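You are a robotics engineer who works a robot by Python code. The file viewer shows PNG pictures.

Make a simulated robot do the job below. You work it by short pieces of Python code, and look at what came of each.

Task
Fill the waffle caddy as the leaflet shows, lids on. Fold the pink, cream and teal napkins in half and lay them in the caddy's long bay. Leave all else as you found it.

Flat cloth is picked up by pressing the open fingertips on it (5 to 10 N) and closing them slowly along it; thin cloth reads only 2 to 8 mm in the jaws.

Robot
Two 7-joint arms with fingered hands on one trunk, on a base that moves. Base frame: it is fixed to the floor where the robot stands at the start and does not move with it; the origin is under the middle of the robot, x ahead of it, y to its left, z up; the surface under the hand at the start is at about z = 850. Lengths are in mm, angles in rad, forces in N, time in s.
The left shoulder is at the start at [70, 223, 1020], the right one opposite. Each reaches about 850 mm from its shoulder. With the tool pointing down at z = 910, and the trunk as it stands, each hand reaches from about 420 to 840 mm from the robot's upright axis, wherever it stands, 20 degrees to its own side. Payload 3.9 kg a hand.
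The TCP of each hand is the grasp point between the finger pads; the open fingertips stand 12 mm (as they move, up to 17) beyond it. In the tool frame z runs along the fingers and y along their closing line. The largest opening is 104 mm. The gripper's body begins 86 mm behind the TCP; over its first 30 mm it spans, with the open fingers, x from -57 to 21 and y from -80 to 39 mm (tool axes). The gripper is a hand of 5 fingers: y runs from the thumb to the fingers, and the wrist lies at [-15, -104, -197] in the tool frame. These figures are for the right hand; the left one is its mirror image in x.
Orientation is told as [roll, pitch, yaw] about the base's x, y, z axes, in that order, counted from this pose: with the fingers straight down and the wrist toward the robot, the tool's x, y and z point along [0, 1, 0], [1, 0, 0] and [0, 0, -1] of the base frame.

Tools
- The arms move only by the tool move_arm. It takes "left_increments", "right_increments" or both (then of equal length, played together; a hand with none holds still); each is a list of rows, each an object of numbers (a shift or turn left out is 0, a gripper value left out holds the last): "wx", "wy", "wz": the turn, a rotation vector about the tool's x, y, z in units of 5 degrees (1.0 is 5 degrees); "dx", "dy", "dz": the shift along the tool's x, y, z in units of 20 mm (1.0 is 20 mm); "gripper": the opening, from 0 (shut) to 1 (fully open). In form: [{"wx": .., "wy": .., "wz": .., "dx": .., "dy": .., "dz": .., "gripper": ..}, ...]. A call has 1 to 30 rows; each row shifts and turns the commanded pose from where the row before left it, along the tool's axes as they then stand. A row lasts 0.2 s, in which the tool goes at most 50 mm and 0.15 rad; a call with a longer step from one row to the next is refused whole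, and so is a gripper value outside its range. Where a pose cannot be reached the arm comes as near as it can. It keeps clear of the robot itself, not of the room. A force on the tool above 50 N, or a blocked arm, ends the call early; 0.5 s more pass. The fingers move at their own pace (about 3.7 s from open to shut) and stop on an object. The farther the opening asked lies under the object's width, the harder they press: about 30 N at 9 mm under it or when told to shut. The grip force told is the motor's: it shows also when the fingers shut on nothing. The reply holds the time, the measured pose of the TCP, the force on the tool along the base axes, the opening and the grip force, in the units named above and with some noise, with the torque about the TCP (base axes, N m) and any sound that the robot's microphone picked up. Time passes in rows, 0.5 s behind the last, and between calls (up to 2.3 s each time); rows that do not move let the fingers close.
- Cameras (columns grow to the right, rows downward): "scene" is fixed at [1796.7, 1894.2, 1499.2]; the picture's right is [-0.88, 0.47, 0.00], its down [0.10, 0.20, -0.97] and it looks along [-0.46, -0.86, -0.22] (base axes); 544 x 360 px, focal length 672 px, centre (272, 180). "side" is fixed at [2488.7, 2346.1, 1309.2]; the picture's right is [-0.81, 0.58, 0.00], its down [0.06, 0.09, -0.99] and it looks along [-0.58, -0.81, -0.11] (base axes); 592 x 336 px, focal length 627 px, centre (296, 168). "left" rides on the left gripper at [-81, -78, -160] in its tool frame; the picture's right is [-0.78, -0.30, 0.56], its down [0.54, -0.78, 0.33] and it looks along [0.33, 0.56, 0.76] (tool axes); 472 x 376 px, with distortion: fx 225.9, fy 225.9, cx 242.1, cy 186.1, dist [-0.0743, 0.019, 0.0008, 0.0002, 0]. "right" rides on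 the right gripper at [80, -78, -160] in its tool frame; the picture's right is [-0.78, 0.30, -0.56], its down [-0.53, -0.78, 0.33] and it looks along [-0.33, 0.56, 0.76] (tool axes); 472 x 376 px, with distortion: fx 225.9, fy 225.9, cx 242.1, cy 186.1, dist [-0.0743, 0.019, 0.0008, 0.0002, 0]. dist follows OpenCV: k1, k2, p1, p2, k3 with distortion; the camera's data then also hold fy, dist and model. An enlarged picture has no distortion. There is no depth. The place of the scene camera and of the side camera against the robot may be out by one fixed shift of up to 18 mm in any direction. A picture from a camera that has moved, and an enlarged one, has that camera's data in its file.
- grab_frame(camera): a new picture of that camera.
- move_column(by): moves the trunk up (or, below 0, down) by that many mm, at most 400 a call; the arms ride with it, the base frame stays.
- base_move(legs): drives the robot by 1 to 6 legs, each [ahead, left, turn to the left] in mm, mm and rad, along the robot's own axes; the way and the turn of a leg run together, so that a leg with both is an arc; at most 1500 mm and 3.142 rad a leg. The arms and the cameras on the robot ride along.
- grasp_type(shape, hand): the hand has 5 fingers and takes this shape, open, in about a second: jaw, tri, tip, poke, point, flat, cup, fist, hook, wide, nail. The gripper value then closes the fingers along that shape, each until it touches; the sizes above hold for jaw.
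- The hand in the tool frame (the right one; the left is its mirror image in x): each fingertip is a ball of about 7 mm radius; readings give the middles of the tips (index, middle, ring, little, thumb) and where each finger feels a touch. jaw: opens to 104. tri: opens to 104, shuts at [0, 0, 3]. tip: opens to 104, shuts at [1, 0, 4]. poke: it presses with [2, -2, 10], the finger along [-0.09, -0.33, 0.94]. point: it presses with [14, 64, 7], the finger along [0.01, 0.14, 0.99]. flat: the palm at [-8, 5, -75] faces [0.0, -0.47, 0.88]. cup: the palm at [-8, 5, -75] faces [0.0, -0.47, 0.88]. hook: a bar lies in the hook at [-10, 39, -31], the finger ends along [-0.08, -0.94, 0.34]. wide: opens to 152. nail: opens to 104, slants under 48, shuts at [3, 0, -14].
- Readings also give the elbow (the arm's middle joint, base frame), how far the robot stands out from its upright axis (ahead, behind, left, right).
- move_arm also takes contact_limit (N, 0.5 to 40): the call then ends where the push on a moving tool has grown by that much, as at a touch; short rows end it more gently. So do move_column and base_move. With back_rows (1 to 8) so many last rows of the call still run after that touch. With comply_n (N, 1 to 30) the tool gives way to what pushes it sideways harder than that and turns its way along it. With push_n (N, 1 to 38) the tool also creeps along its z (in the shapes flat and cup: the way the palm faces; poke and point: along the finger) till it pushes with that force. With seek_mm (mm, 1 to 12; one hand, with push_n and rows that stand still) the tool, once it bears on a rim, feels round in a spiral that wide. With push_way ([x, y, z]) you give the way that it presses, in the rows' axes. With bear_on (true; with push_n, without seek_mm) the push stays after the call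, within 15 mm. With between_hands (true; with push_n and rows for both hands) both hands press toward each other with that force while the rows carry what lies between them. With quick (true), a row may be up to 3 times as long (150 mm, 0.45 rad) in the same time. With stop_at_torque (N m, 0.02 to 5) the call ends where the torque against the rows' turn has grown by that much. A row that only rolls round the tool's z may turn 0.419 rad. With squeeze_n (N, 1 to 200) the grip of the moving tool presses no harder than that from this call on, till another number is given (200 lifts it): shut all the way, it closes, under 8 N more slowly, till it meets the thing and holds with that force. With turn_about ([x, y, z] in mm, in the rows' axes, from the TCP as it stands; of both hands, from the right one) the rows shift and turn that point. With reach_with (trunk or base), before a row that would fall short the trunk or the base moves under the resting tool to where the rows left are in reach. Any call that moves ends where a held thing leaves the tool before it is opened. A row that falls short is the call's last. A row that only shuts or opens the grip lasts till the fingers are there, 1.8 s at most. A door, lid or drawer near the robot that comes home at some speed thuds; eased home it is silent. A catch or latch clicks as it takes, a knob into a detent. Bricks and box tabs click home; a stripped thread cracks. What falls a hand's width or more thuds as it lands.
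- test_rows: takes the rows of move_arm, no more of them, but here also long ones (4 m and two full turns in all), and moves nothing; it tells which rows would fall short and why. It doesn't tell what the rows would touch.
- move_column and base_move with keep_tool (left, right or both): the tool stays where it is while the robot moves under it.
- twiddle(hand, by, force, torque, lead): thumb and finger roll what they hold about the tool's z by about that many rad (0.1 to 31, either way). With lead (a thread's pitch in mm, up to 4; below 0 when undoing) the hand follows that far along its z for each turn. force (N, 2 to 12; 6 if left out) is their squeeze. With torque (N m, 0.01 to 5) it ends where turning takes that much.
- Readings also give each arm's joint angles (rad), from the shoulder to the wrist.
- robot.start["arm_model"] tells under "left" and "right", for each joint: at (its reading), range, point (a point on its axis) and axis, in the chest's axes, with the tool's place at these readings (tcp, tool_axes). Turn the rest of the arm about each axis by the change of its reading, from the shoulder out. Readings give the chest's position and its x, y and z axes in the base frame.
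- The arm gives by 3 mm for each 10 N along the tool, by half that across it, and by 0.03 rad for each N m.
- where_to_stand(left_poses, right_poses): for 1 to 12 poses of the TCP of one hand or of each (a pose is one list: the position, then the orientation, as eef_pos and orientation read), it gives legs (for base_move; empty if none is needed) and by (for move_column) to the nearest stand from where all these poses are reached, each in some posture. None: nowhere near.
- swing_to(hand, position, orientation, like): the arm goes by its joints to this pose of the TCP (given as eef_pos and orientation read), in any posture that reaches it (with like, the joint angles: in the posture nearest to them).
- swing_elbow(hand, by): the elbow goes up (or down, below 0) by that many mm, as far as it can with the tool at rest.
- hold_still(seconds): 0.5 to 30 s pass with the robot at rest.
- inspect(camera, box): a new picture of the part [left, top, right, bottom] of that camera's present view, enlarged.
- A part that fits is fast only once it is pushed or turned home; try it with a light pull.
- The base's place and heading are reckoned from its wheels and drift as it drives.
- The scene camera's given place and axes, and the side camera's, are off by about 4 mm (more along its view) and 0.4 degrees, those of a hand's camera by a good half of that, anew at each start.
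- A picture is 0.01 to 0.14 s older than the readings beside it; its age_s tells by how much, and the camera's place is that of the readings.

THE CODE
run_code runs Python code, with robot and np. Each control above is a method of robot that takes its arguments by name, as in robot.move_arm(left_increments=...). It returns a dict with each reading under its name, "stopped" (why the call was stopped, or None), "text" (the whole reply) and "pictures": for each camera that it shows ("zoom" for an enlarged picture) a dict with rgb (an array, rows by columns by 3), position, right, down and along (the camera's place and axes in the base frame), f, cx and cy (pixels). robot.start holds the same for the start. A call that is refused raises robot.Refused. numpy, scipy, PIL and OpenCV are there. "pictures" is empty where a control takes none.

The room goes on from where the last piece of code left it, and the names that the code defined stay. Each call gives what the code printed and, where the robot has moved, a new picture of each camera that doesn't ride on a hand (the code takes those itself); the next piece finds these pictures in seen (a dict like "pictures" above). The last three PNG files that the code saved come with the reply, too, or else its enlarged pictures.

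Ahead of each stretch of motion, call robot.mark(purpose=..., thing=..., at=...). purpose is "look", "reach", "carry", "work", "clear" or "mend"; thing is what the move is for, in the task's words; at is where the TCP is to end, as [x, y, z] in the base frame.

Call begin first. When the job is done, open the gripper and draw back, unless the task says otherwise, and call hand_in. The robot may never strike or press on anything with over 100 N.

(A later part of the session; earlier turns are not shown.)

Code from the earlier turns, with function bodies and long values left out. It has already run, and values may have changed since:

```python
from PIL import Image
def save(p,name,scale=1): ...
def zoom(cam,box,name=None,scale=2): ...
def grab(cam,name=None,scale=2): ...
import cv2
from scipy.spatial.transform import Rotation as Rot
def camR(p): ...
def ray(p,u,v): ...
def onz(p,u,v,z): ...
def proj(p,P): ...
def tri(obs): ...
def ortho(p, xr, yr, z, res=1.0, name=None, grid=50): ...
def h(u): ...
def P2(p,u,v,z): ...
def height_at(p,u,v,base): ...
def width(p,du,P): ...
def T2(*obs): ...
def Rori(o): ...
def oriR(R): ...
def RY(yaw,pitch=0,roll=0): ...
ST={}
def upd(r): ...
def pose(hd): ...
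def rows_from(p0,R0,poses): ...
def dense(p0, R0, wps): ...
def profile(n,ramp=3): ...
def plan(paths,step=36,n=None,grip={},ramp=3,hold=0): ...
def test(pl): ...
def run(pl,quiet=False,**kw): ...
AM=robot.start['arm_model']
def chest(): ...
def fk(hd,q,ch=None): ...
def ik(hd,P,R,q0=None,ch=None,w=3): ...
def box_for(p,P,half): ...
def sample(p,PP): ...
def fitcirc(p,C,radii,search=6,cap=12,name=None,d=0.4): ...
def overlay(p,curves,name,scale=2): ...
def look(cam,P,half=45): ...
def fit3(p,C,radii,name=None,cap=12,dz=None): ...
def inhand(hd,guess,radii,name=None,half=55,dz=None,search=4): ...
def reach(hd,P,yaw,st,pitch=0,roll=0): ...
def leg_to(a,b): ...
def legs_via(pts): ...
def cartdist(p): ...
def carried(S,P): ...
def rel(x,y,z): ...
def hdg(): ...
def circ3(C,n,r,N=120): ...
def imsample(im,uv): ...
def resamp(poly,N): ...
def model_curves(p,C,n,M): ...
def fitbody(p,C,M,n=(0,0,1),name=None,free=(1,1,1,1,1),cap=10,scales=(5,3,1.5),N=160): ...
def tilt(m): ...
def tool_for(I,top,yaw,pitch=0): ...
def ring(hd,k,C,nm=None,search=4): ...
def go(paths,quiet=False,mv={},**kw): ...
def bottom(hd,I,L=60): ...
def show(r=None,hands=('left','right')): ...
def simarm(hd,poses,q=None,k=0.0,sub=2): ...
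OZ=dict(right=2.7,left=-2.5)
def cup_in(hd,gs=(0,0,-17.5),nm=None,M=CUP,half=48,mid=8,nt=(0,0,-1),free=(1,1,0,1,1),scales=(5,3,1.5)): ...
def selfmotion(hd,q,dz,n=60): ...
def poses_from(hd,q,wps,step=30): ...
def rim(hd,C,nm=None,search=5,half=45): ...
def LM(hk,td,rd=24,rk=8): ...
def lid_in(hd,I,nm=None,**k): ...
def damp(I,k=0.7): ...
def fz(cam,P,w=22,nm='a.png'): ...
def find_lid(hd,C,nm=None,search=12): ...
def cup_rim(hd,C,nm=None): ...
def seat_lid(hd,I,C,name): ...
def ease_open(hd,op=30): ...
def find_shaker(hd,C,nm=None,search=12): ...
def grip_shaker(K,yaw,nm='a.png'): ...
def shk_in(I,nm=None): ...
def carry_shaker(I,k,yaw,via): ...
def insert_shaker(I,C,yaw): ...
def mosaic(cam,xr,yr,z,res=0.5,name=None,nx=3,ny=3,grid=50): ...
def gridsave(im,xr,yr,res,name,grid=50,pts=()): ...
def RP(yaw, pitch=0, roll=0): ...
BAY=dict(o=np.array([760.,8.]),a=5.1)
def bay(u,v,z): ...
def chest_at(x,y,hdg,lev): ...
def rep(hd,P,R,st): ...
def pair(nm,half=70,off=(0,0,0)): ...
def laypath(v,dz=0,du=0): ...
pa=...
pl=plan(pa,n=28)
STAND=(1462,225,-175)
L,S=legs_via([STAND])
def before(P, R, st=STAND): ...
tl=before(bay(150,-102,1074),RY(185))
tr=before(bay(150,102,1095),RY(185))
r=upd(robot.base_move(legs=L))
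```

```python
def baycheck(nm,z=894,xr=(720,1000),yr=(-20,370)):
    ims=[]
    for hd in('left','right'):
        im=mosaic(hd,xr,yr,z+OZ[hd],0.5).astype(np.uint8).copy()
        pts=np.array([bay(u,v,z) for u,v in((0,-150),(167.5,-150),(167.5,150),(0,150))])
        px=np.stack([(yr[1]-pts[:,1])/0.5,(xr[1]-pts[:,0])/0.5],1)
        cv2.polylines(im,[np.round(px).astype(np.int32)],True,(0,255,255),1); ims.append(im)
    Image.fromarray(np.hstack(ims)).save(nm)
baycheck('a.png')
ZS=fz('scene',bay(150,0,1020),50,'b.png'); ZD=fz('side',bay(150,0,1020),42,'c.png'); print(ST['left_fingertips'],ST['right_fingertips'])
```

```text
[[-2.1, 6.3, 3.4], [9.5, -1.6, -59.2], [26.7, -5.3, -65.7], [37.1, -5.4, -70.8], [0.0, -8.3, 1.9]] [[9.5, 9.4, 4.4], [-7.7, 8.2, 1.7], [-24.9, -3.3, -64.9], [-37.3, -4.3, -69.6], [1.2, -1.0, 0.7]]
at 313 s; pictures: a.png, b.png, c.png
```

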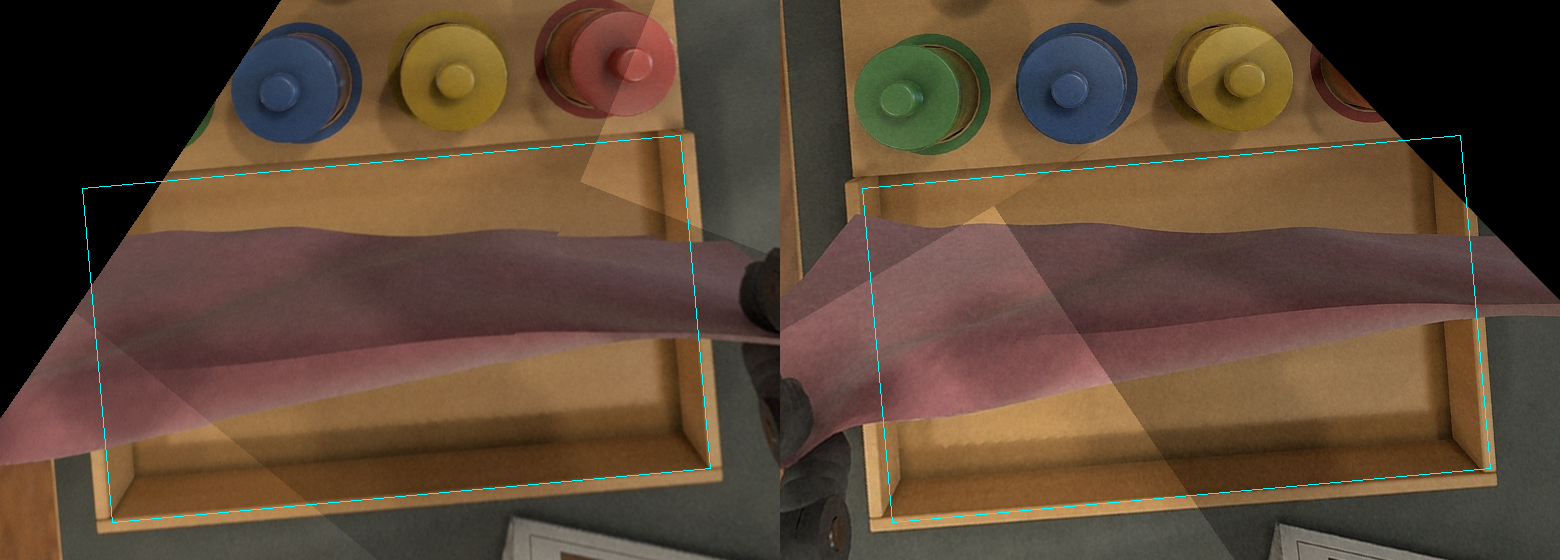

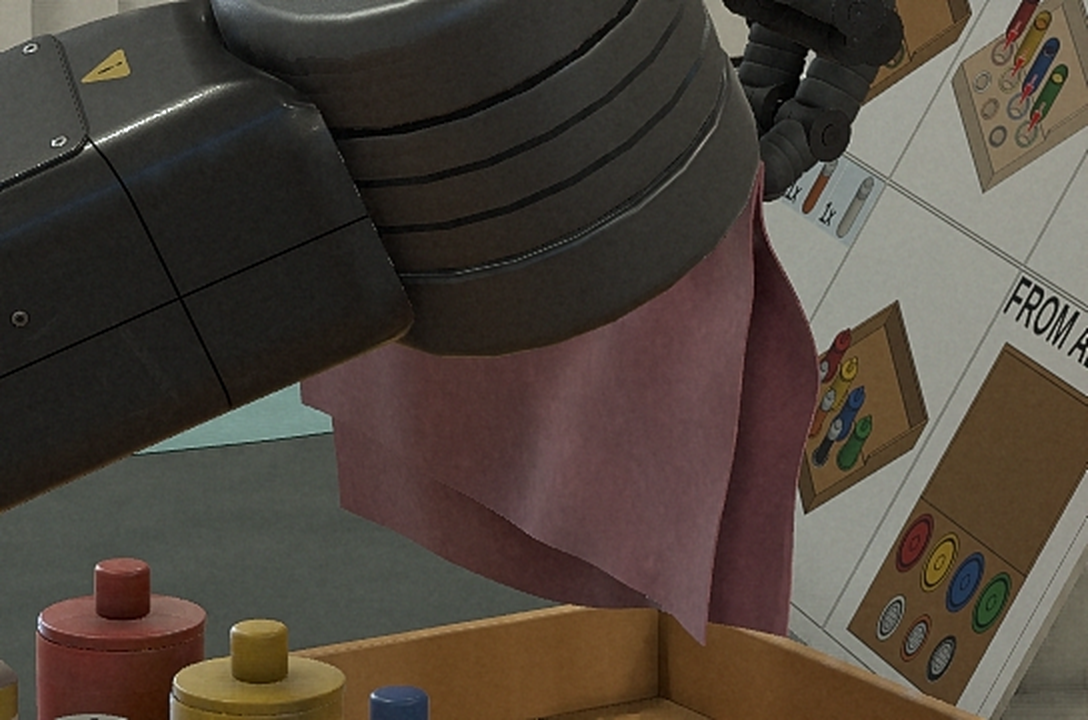

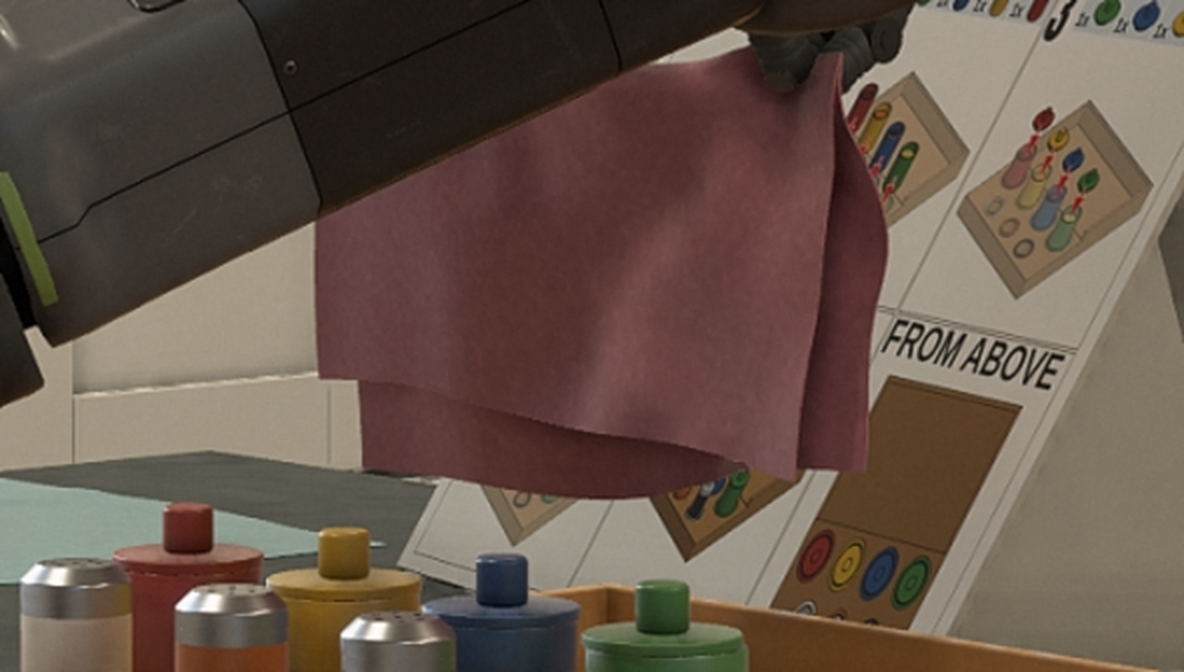

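```python
def tobay(P):
    a=np.radians(BAY['a']); d=np.array(P[:2])-BAY['o']; return np.array([d@[np.cos(a),np.sin(a)]-6.5,d@[-np.sin(a),np.cos(a)]-156.5,P[2]-862]).round(1)
Pr,_=pose('right')
ref=tri([(ZS,h(762),h(165)),(ZD,h(838),h(56))])[0]; print('crest end raw',ref,'TCP',Pr)
for nm,s,d in (('R near',(706,645),(796,479)),('R far',(789,632),(866,470)),('L near',(302,400),(319,378)),('L far',(341,507),(364,470))):
    print(nm,(np.array(d)-[838,56])/ (627/2860*1184/84), (np.array(s)-[762,165])/(672/2050*10.88))
GL=grab('left','a.png'); GR=grab('right','b.png')
```

```text
crest end raw [ 930.14  338.31 1114.55] TCP [ 891.8  283.3 1093.4]
R near [-13.59 136.89] [-15.7  134.59]
R far [  9.06 133.98] [  7.57 130.94]
L near [-167.96  104.2 ] [-128.98   65.89]
L far [-153.39  133.98] [-118.04   95.89]
at 317 s; pictures: a.png, b.png
```

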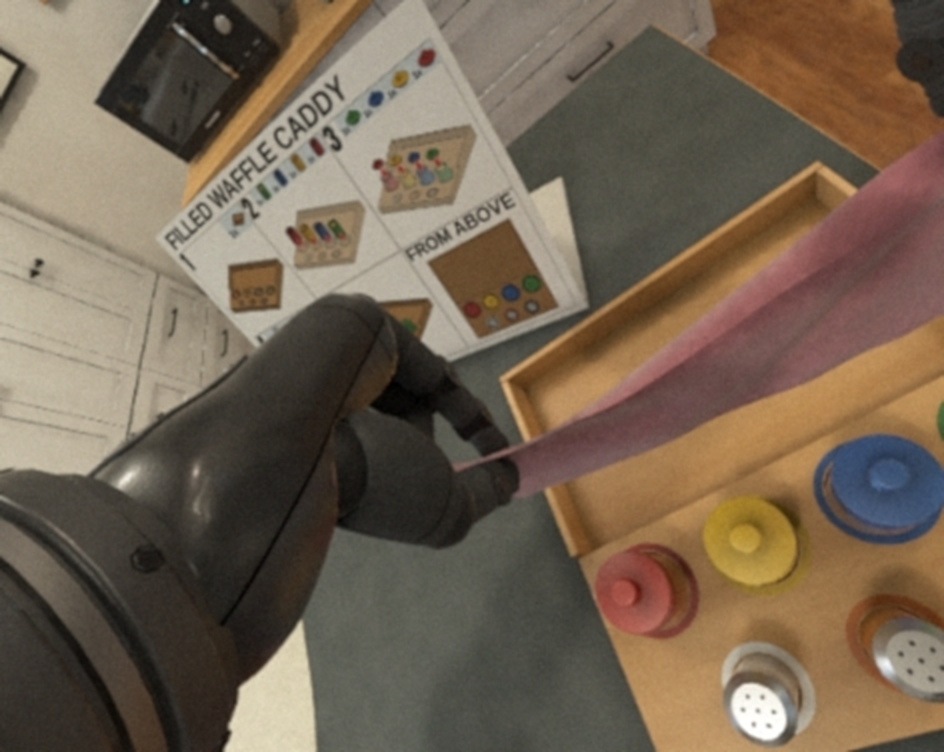

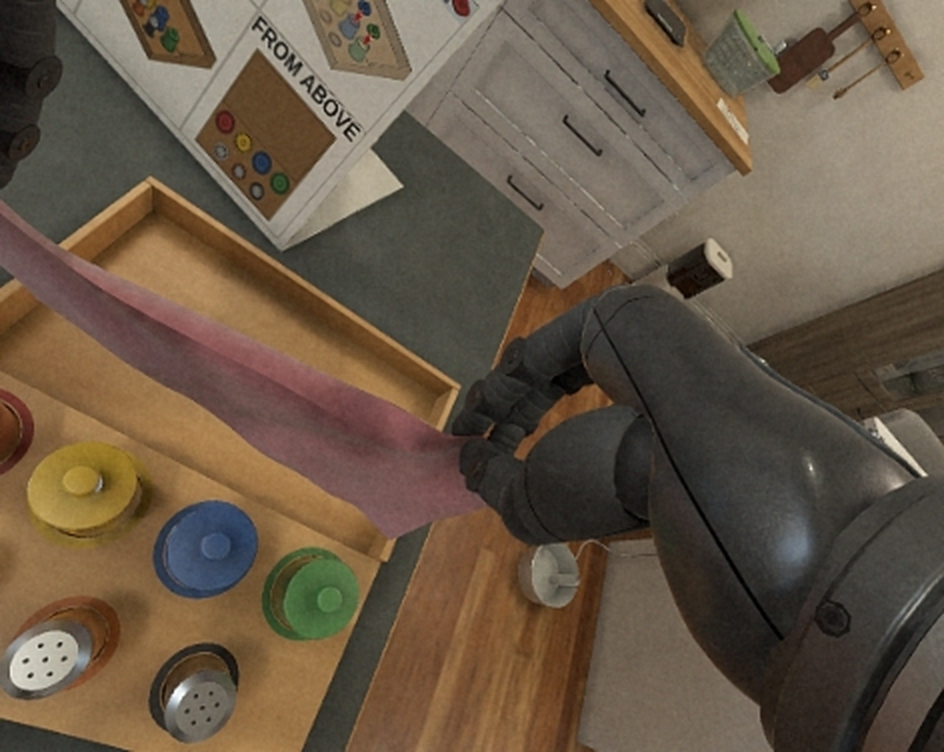

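```python
print(tobay(P2(GR,391,539,962+2.7)),tobay(P2(GL,523,497,983)))
wr=[(147,170,0),(143,137,0),(108,108,2),(82,85,4),(57,60,5),(40,45,5)]
wl=[(147,149,0),(143,116,0),(109,87,6),(84,65,12),(63,45,17),(54,35,20)]
pa={'left':[(bay(u,-108,862+hh),RP(185,p)) for u,hh,p in wl],'right':[(bay(u,96,862+hh),RP(185,p)) for u,hh,p in wr]}
def sync(pa,ns):
    # both hands pass their k-th way point in the same row
    out={};PP={}
    from scipy.interpolate import PchipInterpolator as PC
    from scipy.spatial.transform import Slerp
    t=np.r_[0,np.cumsum(ns)]; N=int(t[-1])
    for hd,w in pa.items():
        p0,R0=pose(hd); Ps=np.array([p0]+[x[0] for x in w]); Rs=Rot.from_matrix([R0]+[x[1] for x in w])
        f=PC(t,Ps); s=Slerp(t,Rs); g=[x[2] if len(x)>2 else None for x in w]
        poses=[]
        for i in range(1,N+1):
            k=int(np.searchsorted(t,i)-1); poses.append((f(i),s(i).as_matrix(),None if g[k] is None else g[k]/104.))
        PP[hd]=poses; out[hd+'_increments']=rows_from(p0,R0,poses)
    plan.last=PP; return out
pl=sync(pa,[4,2,3,2,3,3]); t=robot.test_rows(**pl); print(t['text'])
if 'every row is in reach' in t['text']:
    robot.mark(purpose='carry',thing='pink napkin',at=bay(47,-6,902).tolist())
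    r=run(pl); pair('a.png',130); fz('scene',bay(90,0,890),60,'b.png'); baycheck('c.png',866)
```

```text
[168.  129.6 102.7] [ 140.3 -134.5  121. ]
every row is in reach
left fingertips at the last pose, as now bent (base frame): [[812.0, 63.0, 892.0], [799.0, 51.0, 953.0], [801.0, 34.0, 961.0], [800.0, 23.0, 966.0], [824.0, 63.0, 898.0]]
right fingertips at the last pose, as now bent (base frame): [[776.0, 253.0, 903.0], [776.0, 270.0, 905.0], [780.0, 288.0, 973.0], [780.0, 300.0, 978.0], [785.0, 262.0, 908.0]]
left [816.8  61.  896.6] ori [  -0.11   20.   -174.98] F [-0.3, 0.3, 0.5] T [-0.05, -0.06, 0.0] open 5.5 grip 14.8 q [1.8, 0.28, -1.5, 0.95, 1.39, -1.45, 0.68] elbow [1114.0, -101.0, 1086.0]
right [784.3 263.  907.4] ori [   0.11    5.1  -174.98] F [0.1, -0.1, -0.5] T [0.0, 0.03, -0.01] open 5.5 grip 19.2 q [1.85, 0.37, -1.6, 1.21, 1.24, -1.25, 0.9] elbow [1070.0, 516.0, 1098.0]
t 323.0 base [1463.0, 225.5, -3.055] out [720.0, 420.0, 360.0, 390.0]
at 328 s; pictures: scene, side, a.png, b.png, c.png
```

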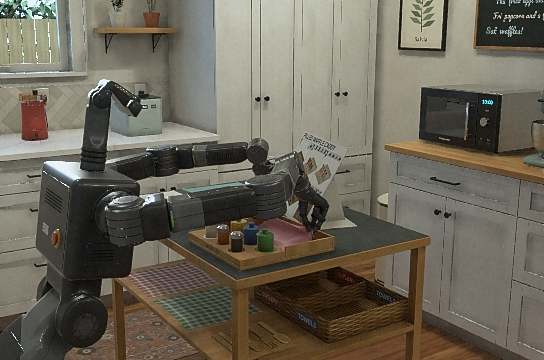

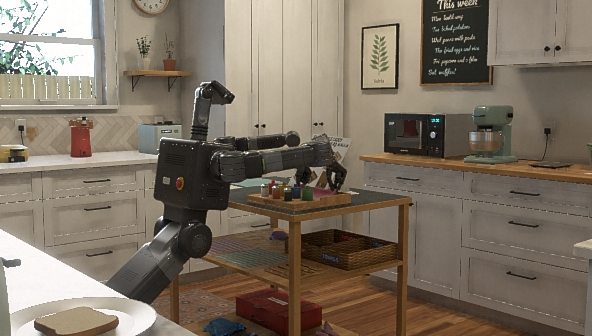

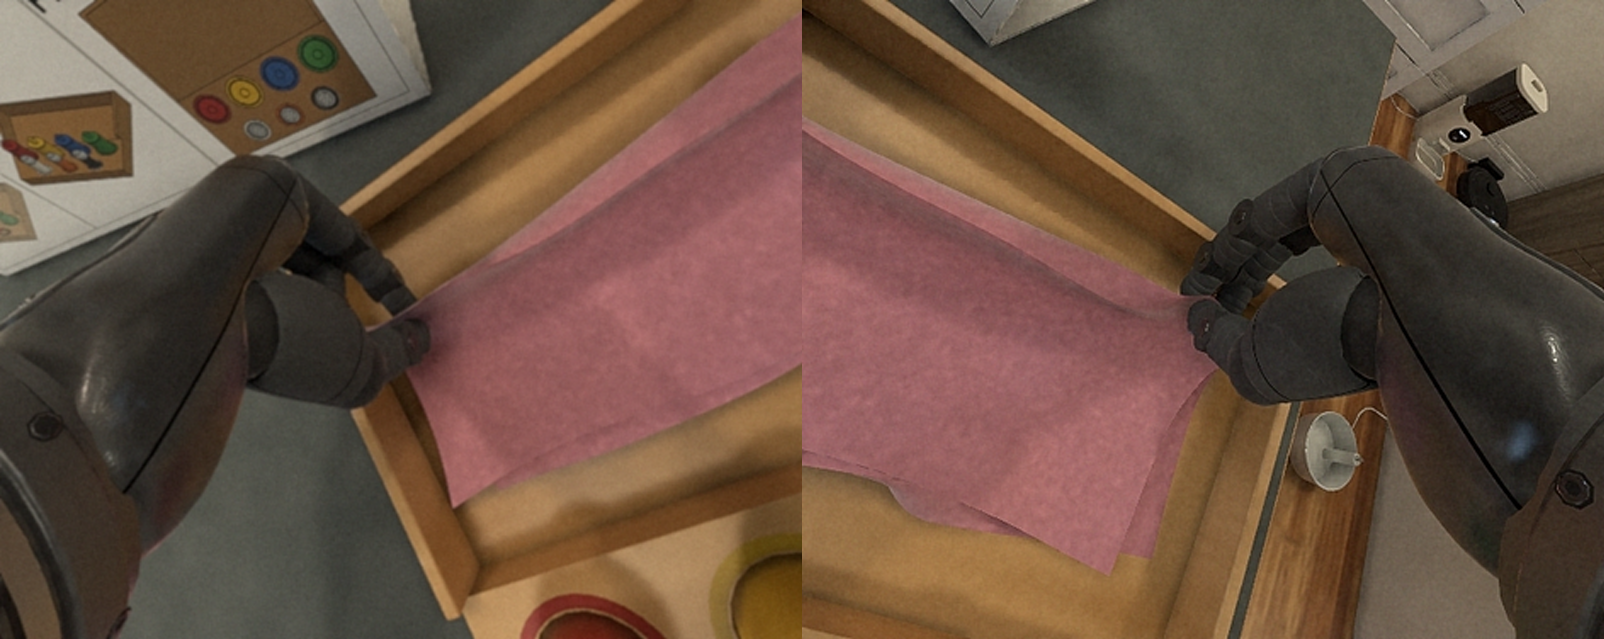

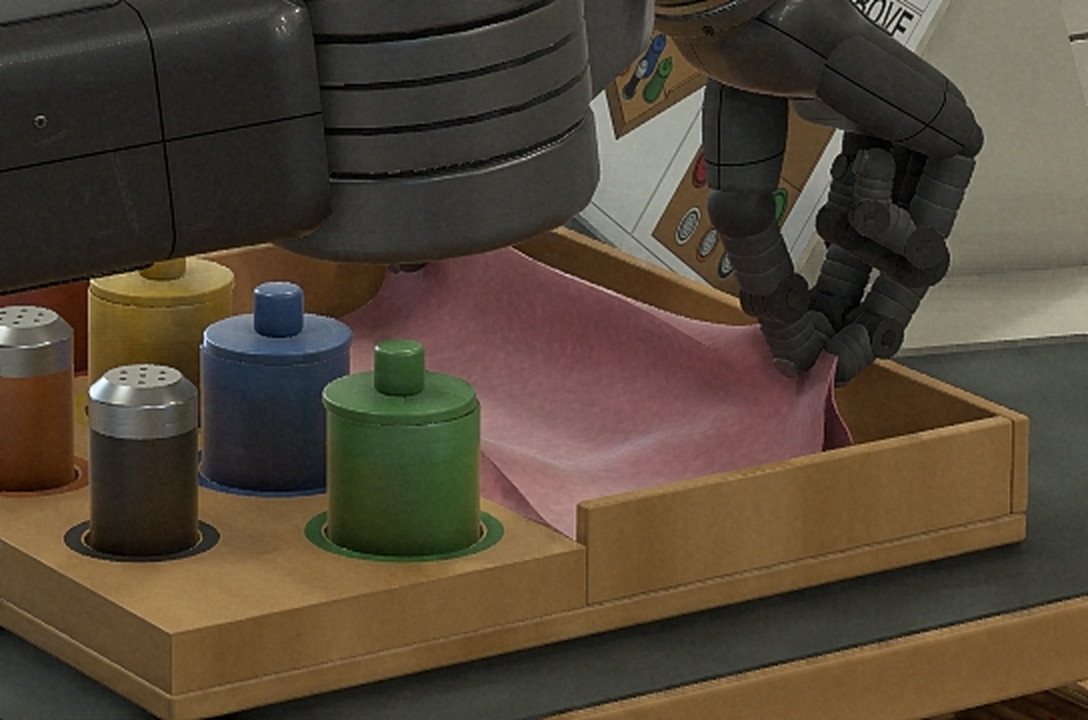

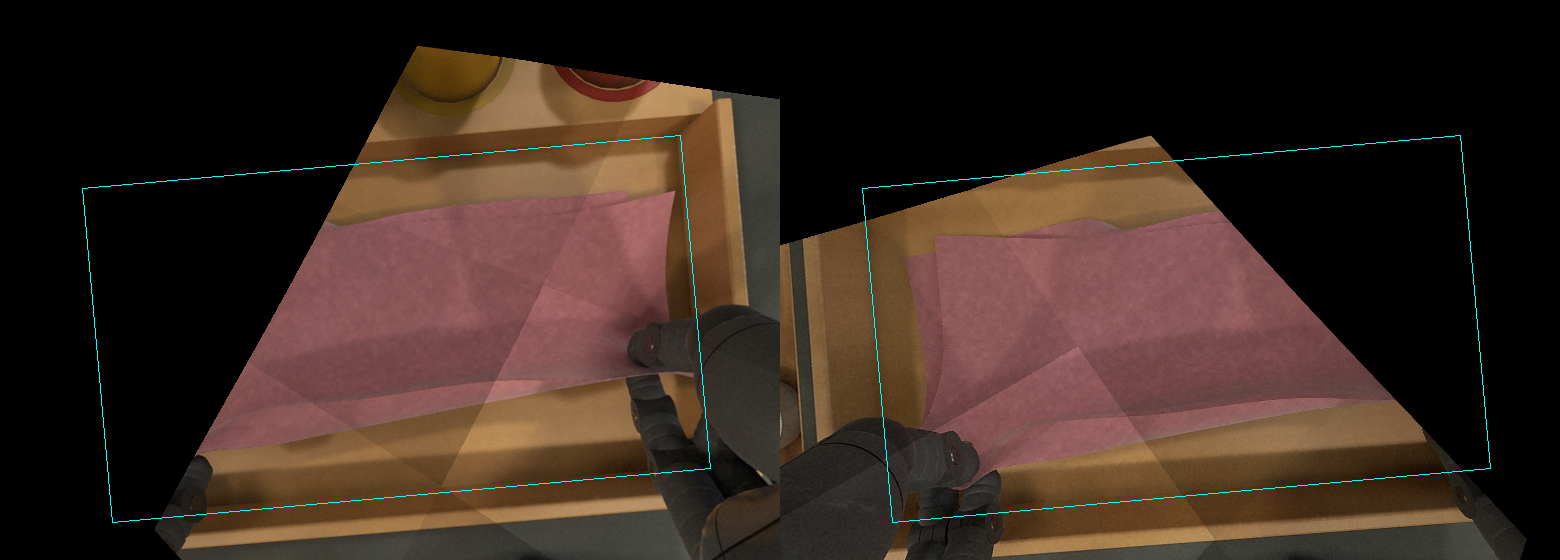

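```python
robot.mark(purpose='clear',thing='pink napkin',at=bay(30,0,985).tolist())
pa={'left':[(bay(52,-108,898),RP(185,20),26),(bay(52,-108,899),RP(185,20),26),(bay(36,-112,925),RP(185,18),30),(bay(50,-112,985),RP(185,8),40)],
    'right':[(bay(39,96,908),RP(185,5),26),(bay(39,96,909),RP(185,5),26),(bay(28,102,930),RP(185,5),30),(bay(50,106,990),RP(185,2),40)]}
pl=sync(pa,[2,3,3,4]); t=robot.test_rows(**pl); print(t['text'][:200])
if 'every row is in reach' in t['text']:
    r=run(pl); pair('a.png',130,(0,0,100)); fz('scene',bay(90,0,890),50,'b.png'); baycheck('c.png',866)
```

```text
every row is in reach
left fingertips at the last pose, as now bent (base frame): [[807.0, 59.0, 982.0], [807.0, 48.0, 1044.0], [810.0, 32.0, 1052.0], [810.0, 20.0, 1057.0], [820.0, 59.0, 985.0]]
righ
left [812.   57.3 985. ] ori [   0.      7.79 -174.92] F [-0.3, 0.1, 0.0] T [-0.01, -0.05, -0.01] open 38.7 grip 0.2 q [1.94, 0.37, -1.5, 1.14, 1.33, -1.42, 0.79] elbow [1130.0, -128.0, 1129.0]
right [792.8 273.5 989.8] ori [  -0.11    2.18 -174.98] F [0.2, -0.1, -0.8] T [-0.01, 0.07, -0.03] open 37.7 grip 0.0 q [1.96, 0.41, -1.54, 1.26, 1.28, -1.36, 0.88] elbow [1079.0, 528.0, 1134.0]
t 331.3 base [1463.0, 225.5, -3.055] out [720.0, 420.0, 390.0, 400.0]
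at 331 s; pictures: scene, side, a.png, b.png, c.png
```

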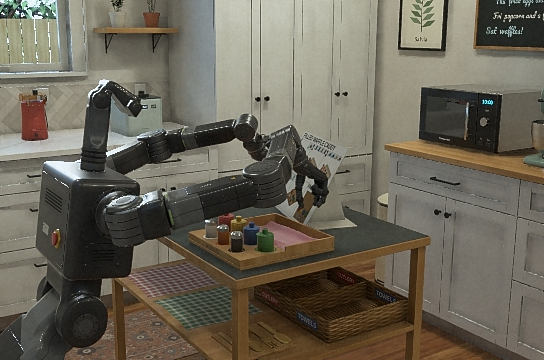

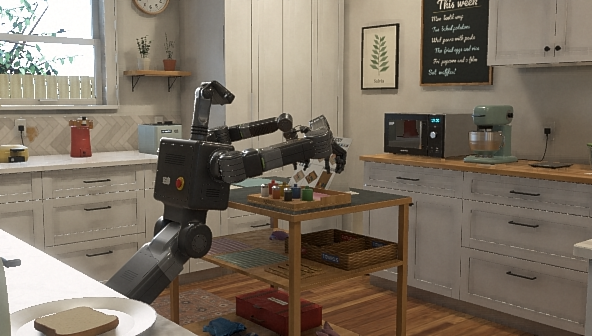

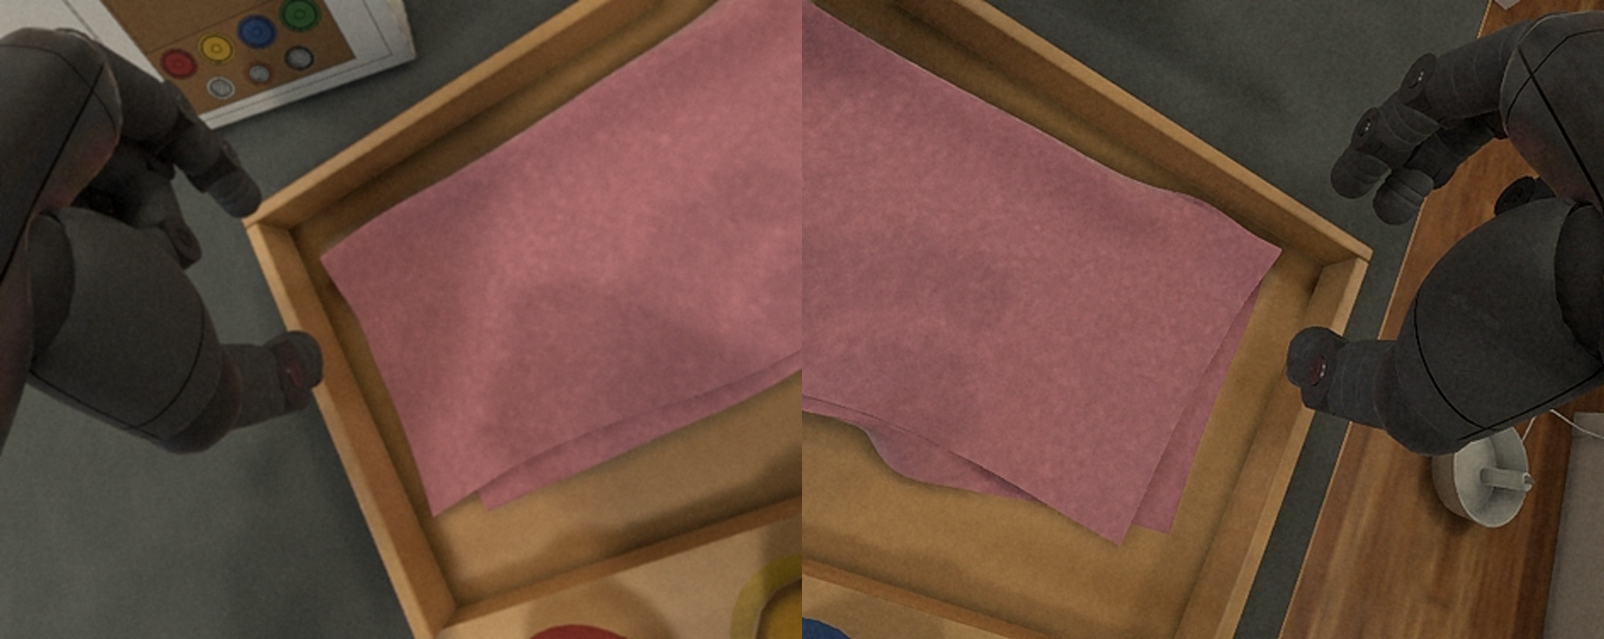

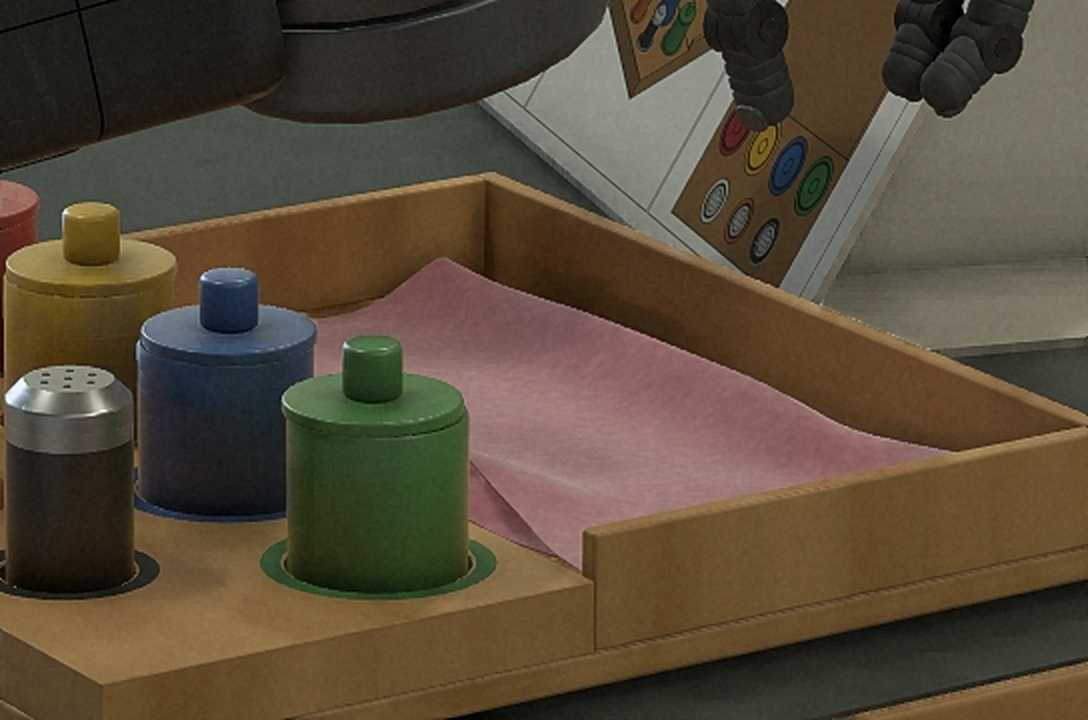

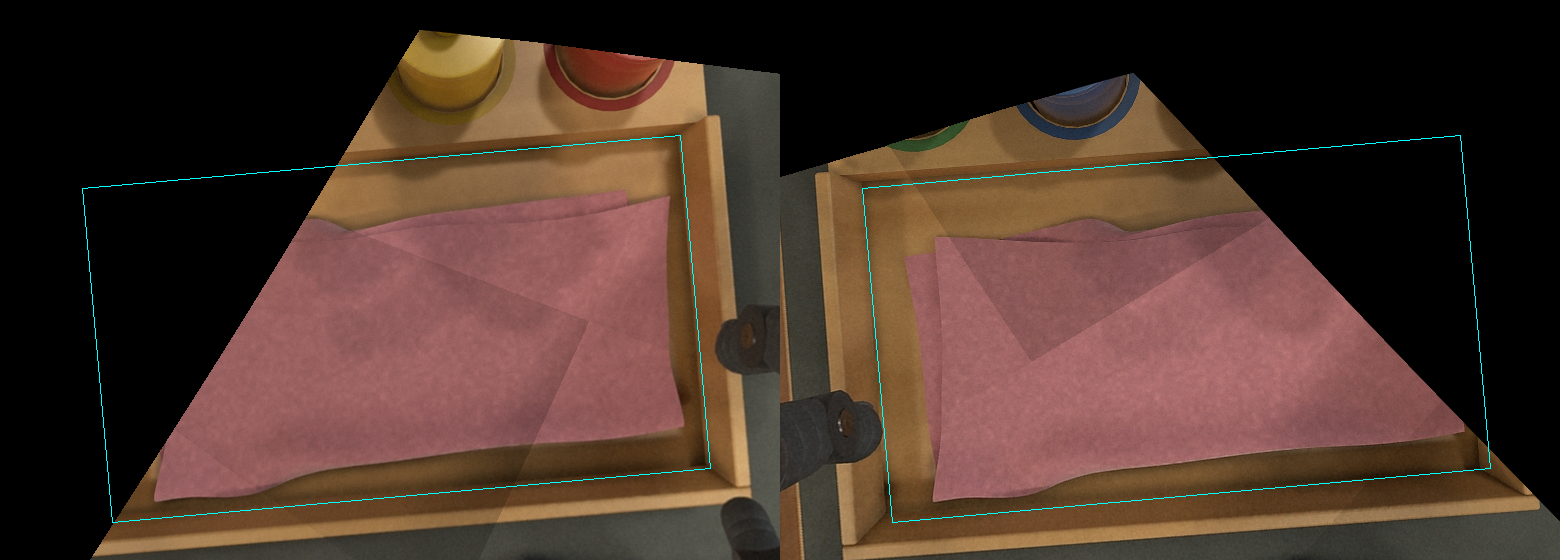

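```python
S1=(1506,-235,-174.6)
L,S=legs_via([S1]); print(L,[round(float(cartdist(s[:2])),0) for s in S[::4]])
for hd,P in (('left',(1016,-585,861)),('right',(998,-381,861))): print(rep(hd,P,RY(185),(*S1,35)))
```

```text
[[-1.242547924793327, 462.50270343523204, 0.0076551260179007485]] [349.0, 349.0, 348.0, 348.0, 348.0]
('left', 0.0, 0.52, [1.42, 1.17, -1.21, 2.0, 1.02, -1.24, 0.84], [1363.0, -770.0, 1024.0])
('right', 0.0, 0.45, [1.69, 0.05, -1.55, 1.57, 0.9, -1.56, 1.53], [1107.0, -54.0, 1054.0])
at 331 s; pictures: none, as the robot has not moved
```

```python
robot.mark(purpose='reach',thing='cream napkin',at=[1007,-483,960])
r=upd(robot.grasp_type(shape='tip',hand='right'))
r=upd(robot.base_move(legs=L)); show(r)
mosaic('left',(560,1200),(-720,-280),850+OZ['left'],0.6,'a.png')
fz('scene',[870,-500,850],90,'b.png')
```

```text
left [ 858.8 -402.2  985.1] ori [  -0.11    7.79 -174.52] F [-0.3, 0.0, 0.3] T [0.01, -0.07, -0.01] open 38.7 grip 0.1 q [1.94, 0.37, -1.5, 1.14, 1.33, -1.43, 0.78] elbow [1178.0, -585.0, 1129.0]
right [ 837.9 -185.7  990.1] ori [  -0.17    1.78 -174.58] F [0.4, -0.1, -0.7] T [0.0, 0.1, -0.02] open 98.0 grip 0.1 q [1.96, 0.41, -1.54, 1.27, 1.27, -1.36, 0.88] elbow [1122.0, 72.0, 1134.0]
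t 335.5 base [1504.7, -229.9, -3.046] out [730.0, 420.0, 390.0, 400.0]
at 339 s; pictures: scene, side, a.png, b.png
```

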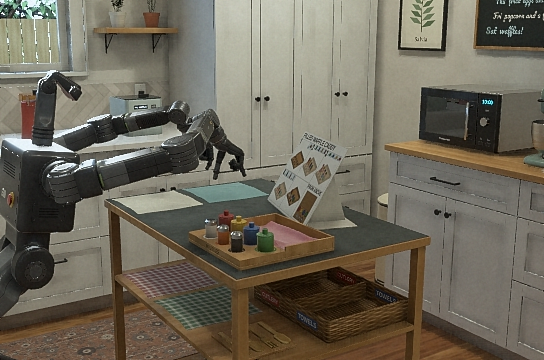

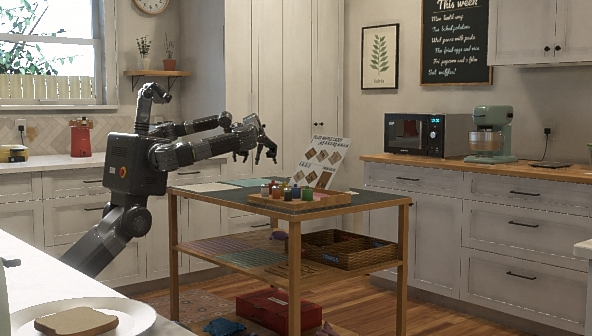

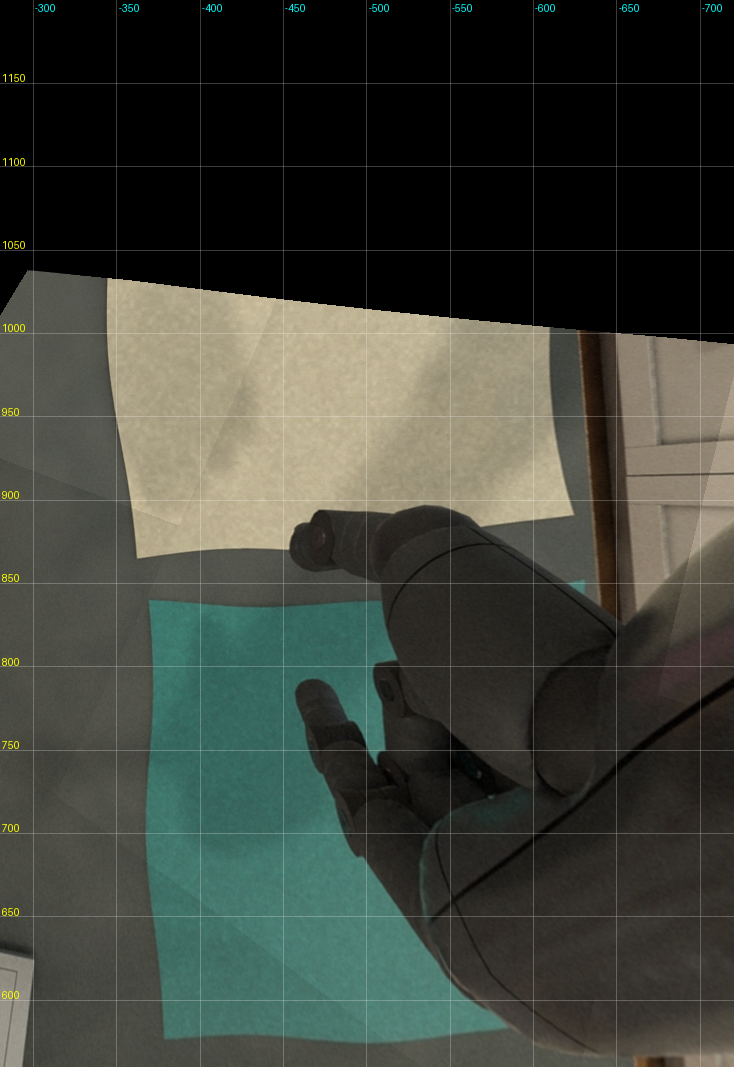

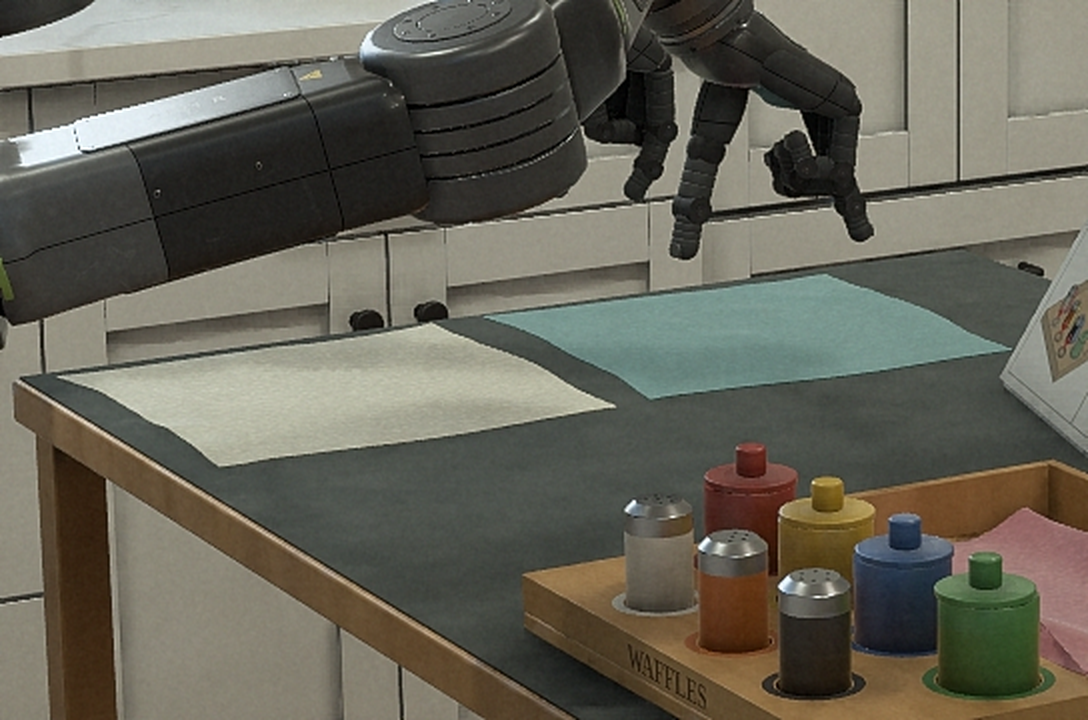

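```python
r=go({'left':[(np.array([1019,-581,960.]),RY(185))],'right':[(np.array([1000,-373,960.]),RY(185))]},step=38,grip={'left':54,'right':54})
print(ST['left_fingertips'],ST['right_fingertips'])
mosaic('left',(830,1190),(-660,-300),851+OZ['left'],0.4,'a.png'); mosaic('right',(830,1190),(-660,-300),851+OZ['right'],0.4,'b.png');
```

```text
left [1019.7 -581.3  960.1] ori [  -0.11    0.11 -174.81] F [-0.4, 0.0, 0.0] T [0.0, -0.05, 0.0] open 52.5 grip 0.0 q [1.9, 1.18, -1.45, 1.97, 1.28, -1.35, 0.81] elbow [1360.0, -764.0, 1088.0]
right [1000.  -373.2  959.7] ori [  -0.11    0.29 -174.92] F [0.1, 0.2, -0.8] T [-0.05, 0.06, 0.0] open 52.5 grip 0.1 q [1.97, 0.05, -1.55, 1.55, 1.18, -1.57, 1.5] elbow [1115.0, -45.0, 1142.0]
t 343.5 base [1504.7, -229.9, -3.046] out [570.0, 420.0, 590.0, 280.0]
[[0.3, 34.3, 4.9], [7.9, -2.5, -47.6], [25.1, -7.3, -55.7], [36.8, -8.3, -62.3], [-0.6, -35.2, 2.7]] [[0.7, 34.1, 4.6], [-9.4, -3.2, -46.7], [-24.5, -7.7, -54.5], [-36.3, -7.9, -61.9], [0.8, -34.9, 2.1]]
at 344 s; pictures: scene, side, a.png, b.png
```

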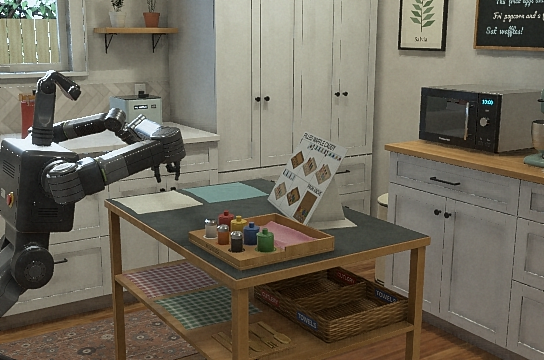

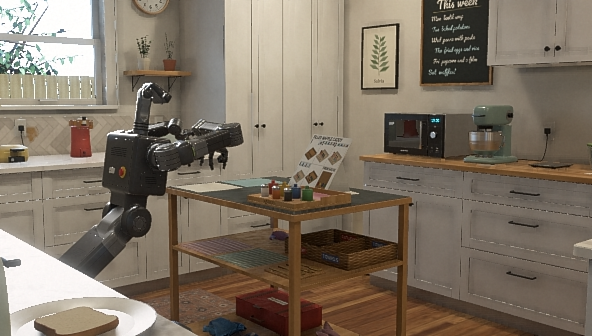

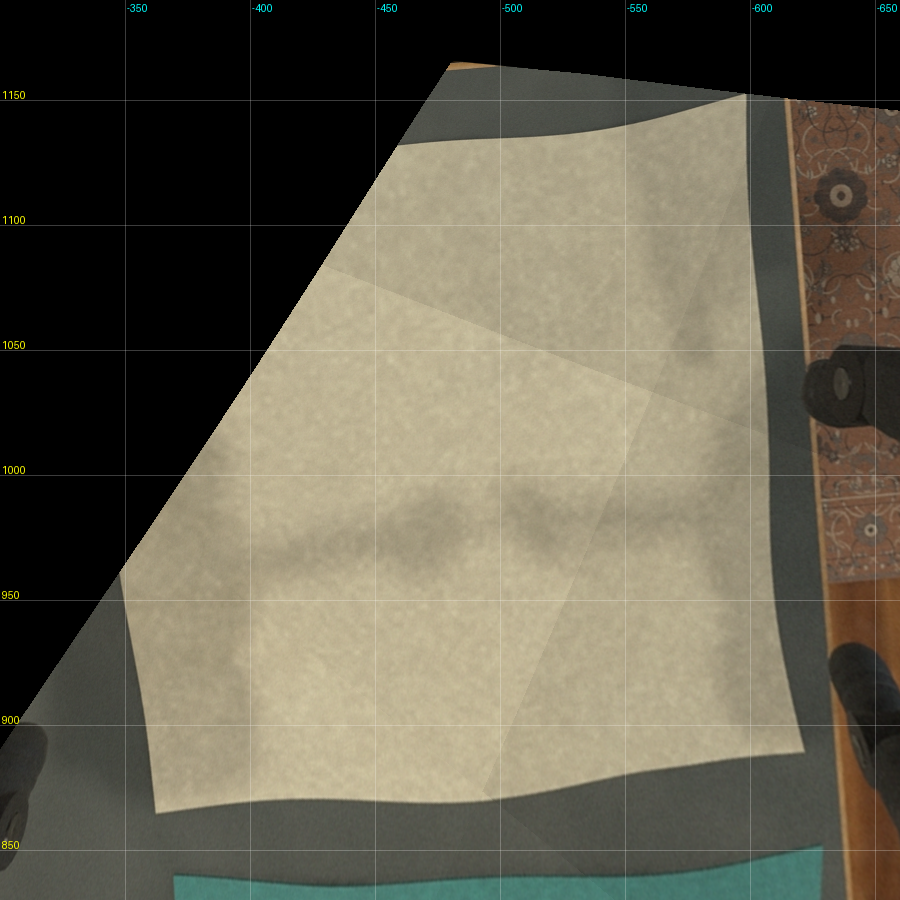

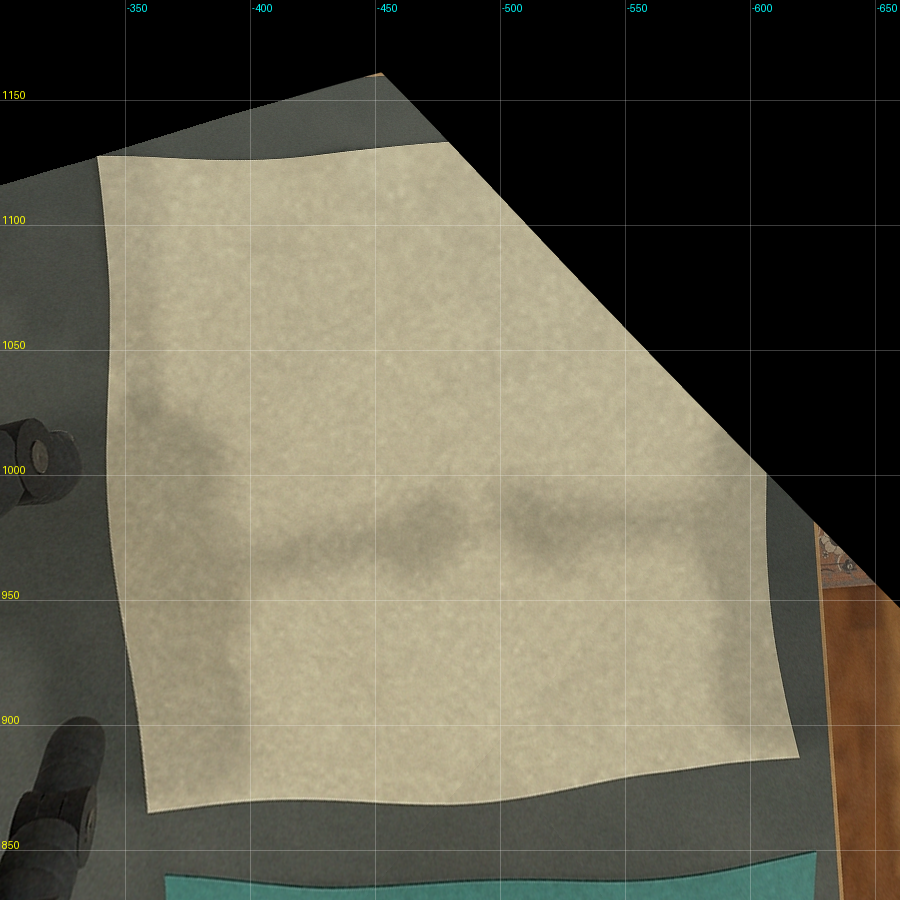

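```python
def pinch(Pl,Pr,yaw,pitch=-2.0,push=7,sq=15,start=52):
    R_=RP(yaw,pitch)
    r=go({'left':[(np.r_[Pl,866.],R_)],'right':[(np.r_[Pr,866.],R_)]},step=28,quiet=True)
    if r['stopped']: show(r); return r
    pl=plan({'left':[(np.r_[Pl,861.],R_)],'right':[(np.r_[Pr,861.],R_)]},n=1)
    tail=[dict(),dict(),dict()]+[dict(gripper=g/104.) for g in list(range(start-5,8,-5))+[6,0]]+[dict(),dict()]
    r=upd(robot.move_arm(left_increments=pl['left_increments']+tail,right_increments=pl['right_increments']+tail,push_n=push,squeeze_n=sq)); show(r)
    print(ST['left_fingertips'],ST['right_fingertips']); return r
robot.mark(purpose='reach',thing='cream napkin',at=[1007,-475,861])
r=pinch([1016,-581],[997.3,-368],185)
pair('a.png',90); fz('side',[1005,-475,870],40,'c.png')
mosaic('left',(830,1190),(-660,-300),851+OZ['left'],0.5,'b.png');
```

```text
left_mean force : [1.37, -0.01, 7.1]
   right_mean force : [0.85, -0.09, 6.64]
left [1016.4 -581.7  861.7] ori [  -0.17   -2.52 -175.1 ] F [0.5, -0.7, 7.7] T [0.0, 0.01, 0.05] open 8.3 grip 15.2 q [1.71, 1.23, -1.57, 2.04, 1.02, -1.1, 0.94] elbow [1371.0, -769.0, 1058.0]
right [ 998.  -369.8  860.3] ori [   0.     -2.29 -174.81] F [2.4, -1.0, 5.8] T [-0.04, -0.02, -0.01] open 6.2 grip 15.5 q [1.83, 0.06, -1.7, 1.63, 0.98, -1.46, 1.65] elbow [1105.0, -42.0, 1092.0]
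t 351.0 base [1504.7, -229.9, -3.046] out [560.0, 420.0, 590.0, 280.0]
[[-7.3, 5.1, 2.9], [8.0, -1.5, -58.8], [25.0, -4.2, -66.0], [36.8, -5.2, -70.3], [-3.6, -10.7, 1.7]] [[3.3, 4.0, 2.5], [-7.7, -3.3, -57.9], [-25.7, -3.8, -64.6], [-37.2, -6.5, -68.8], [0.1, -5.2, 1.1]]
at 351 s; pictures: scene, side, a.png, c.png, b.png
```

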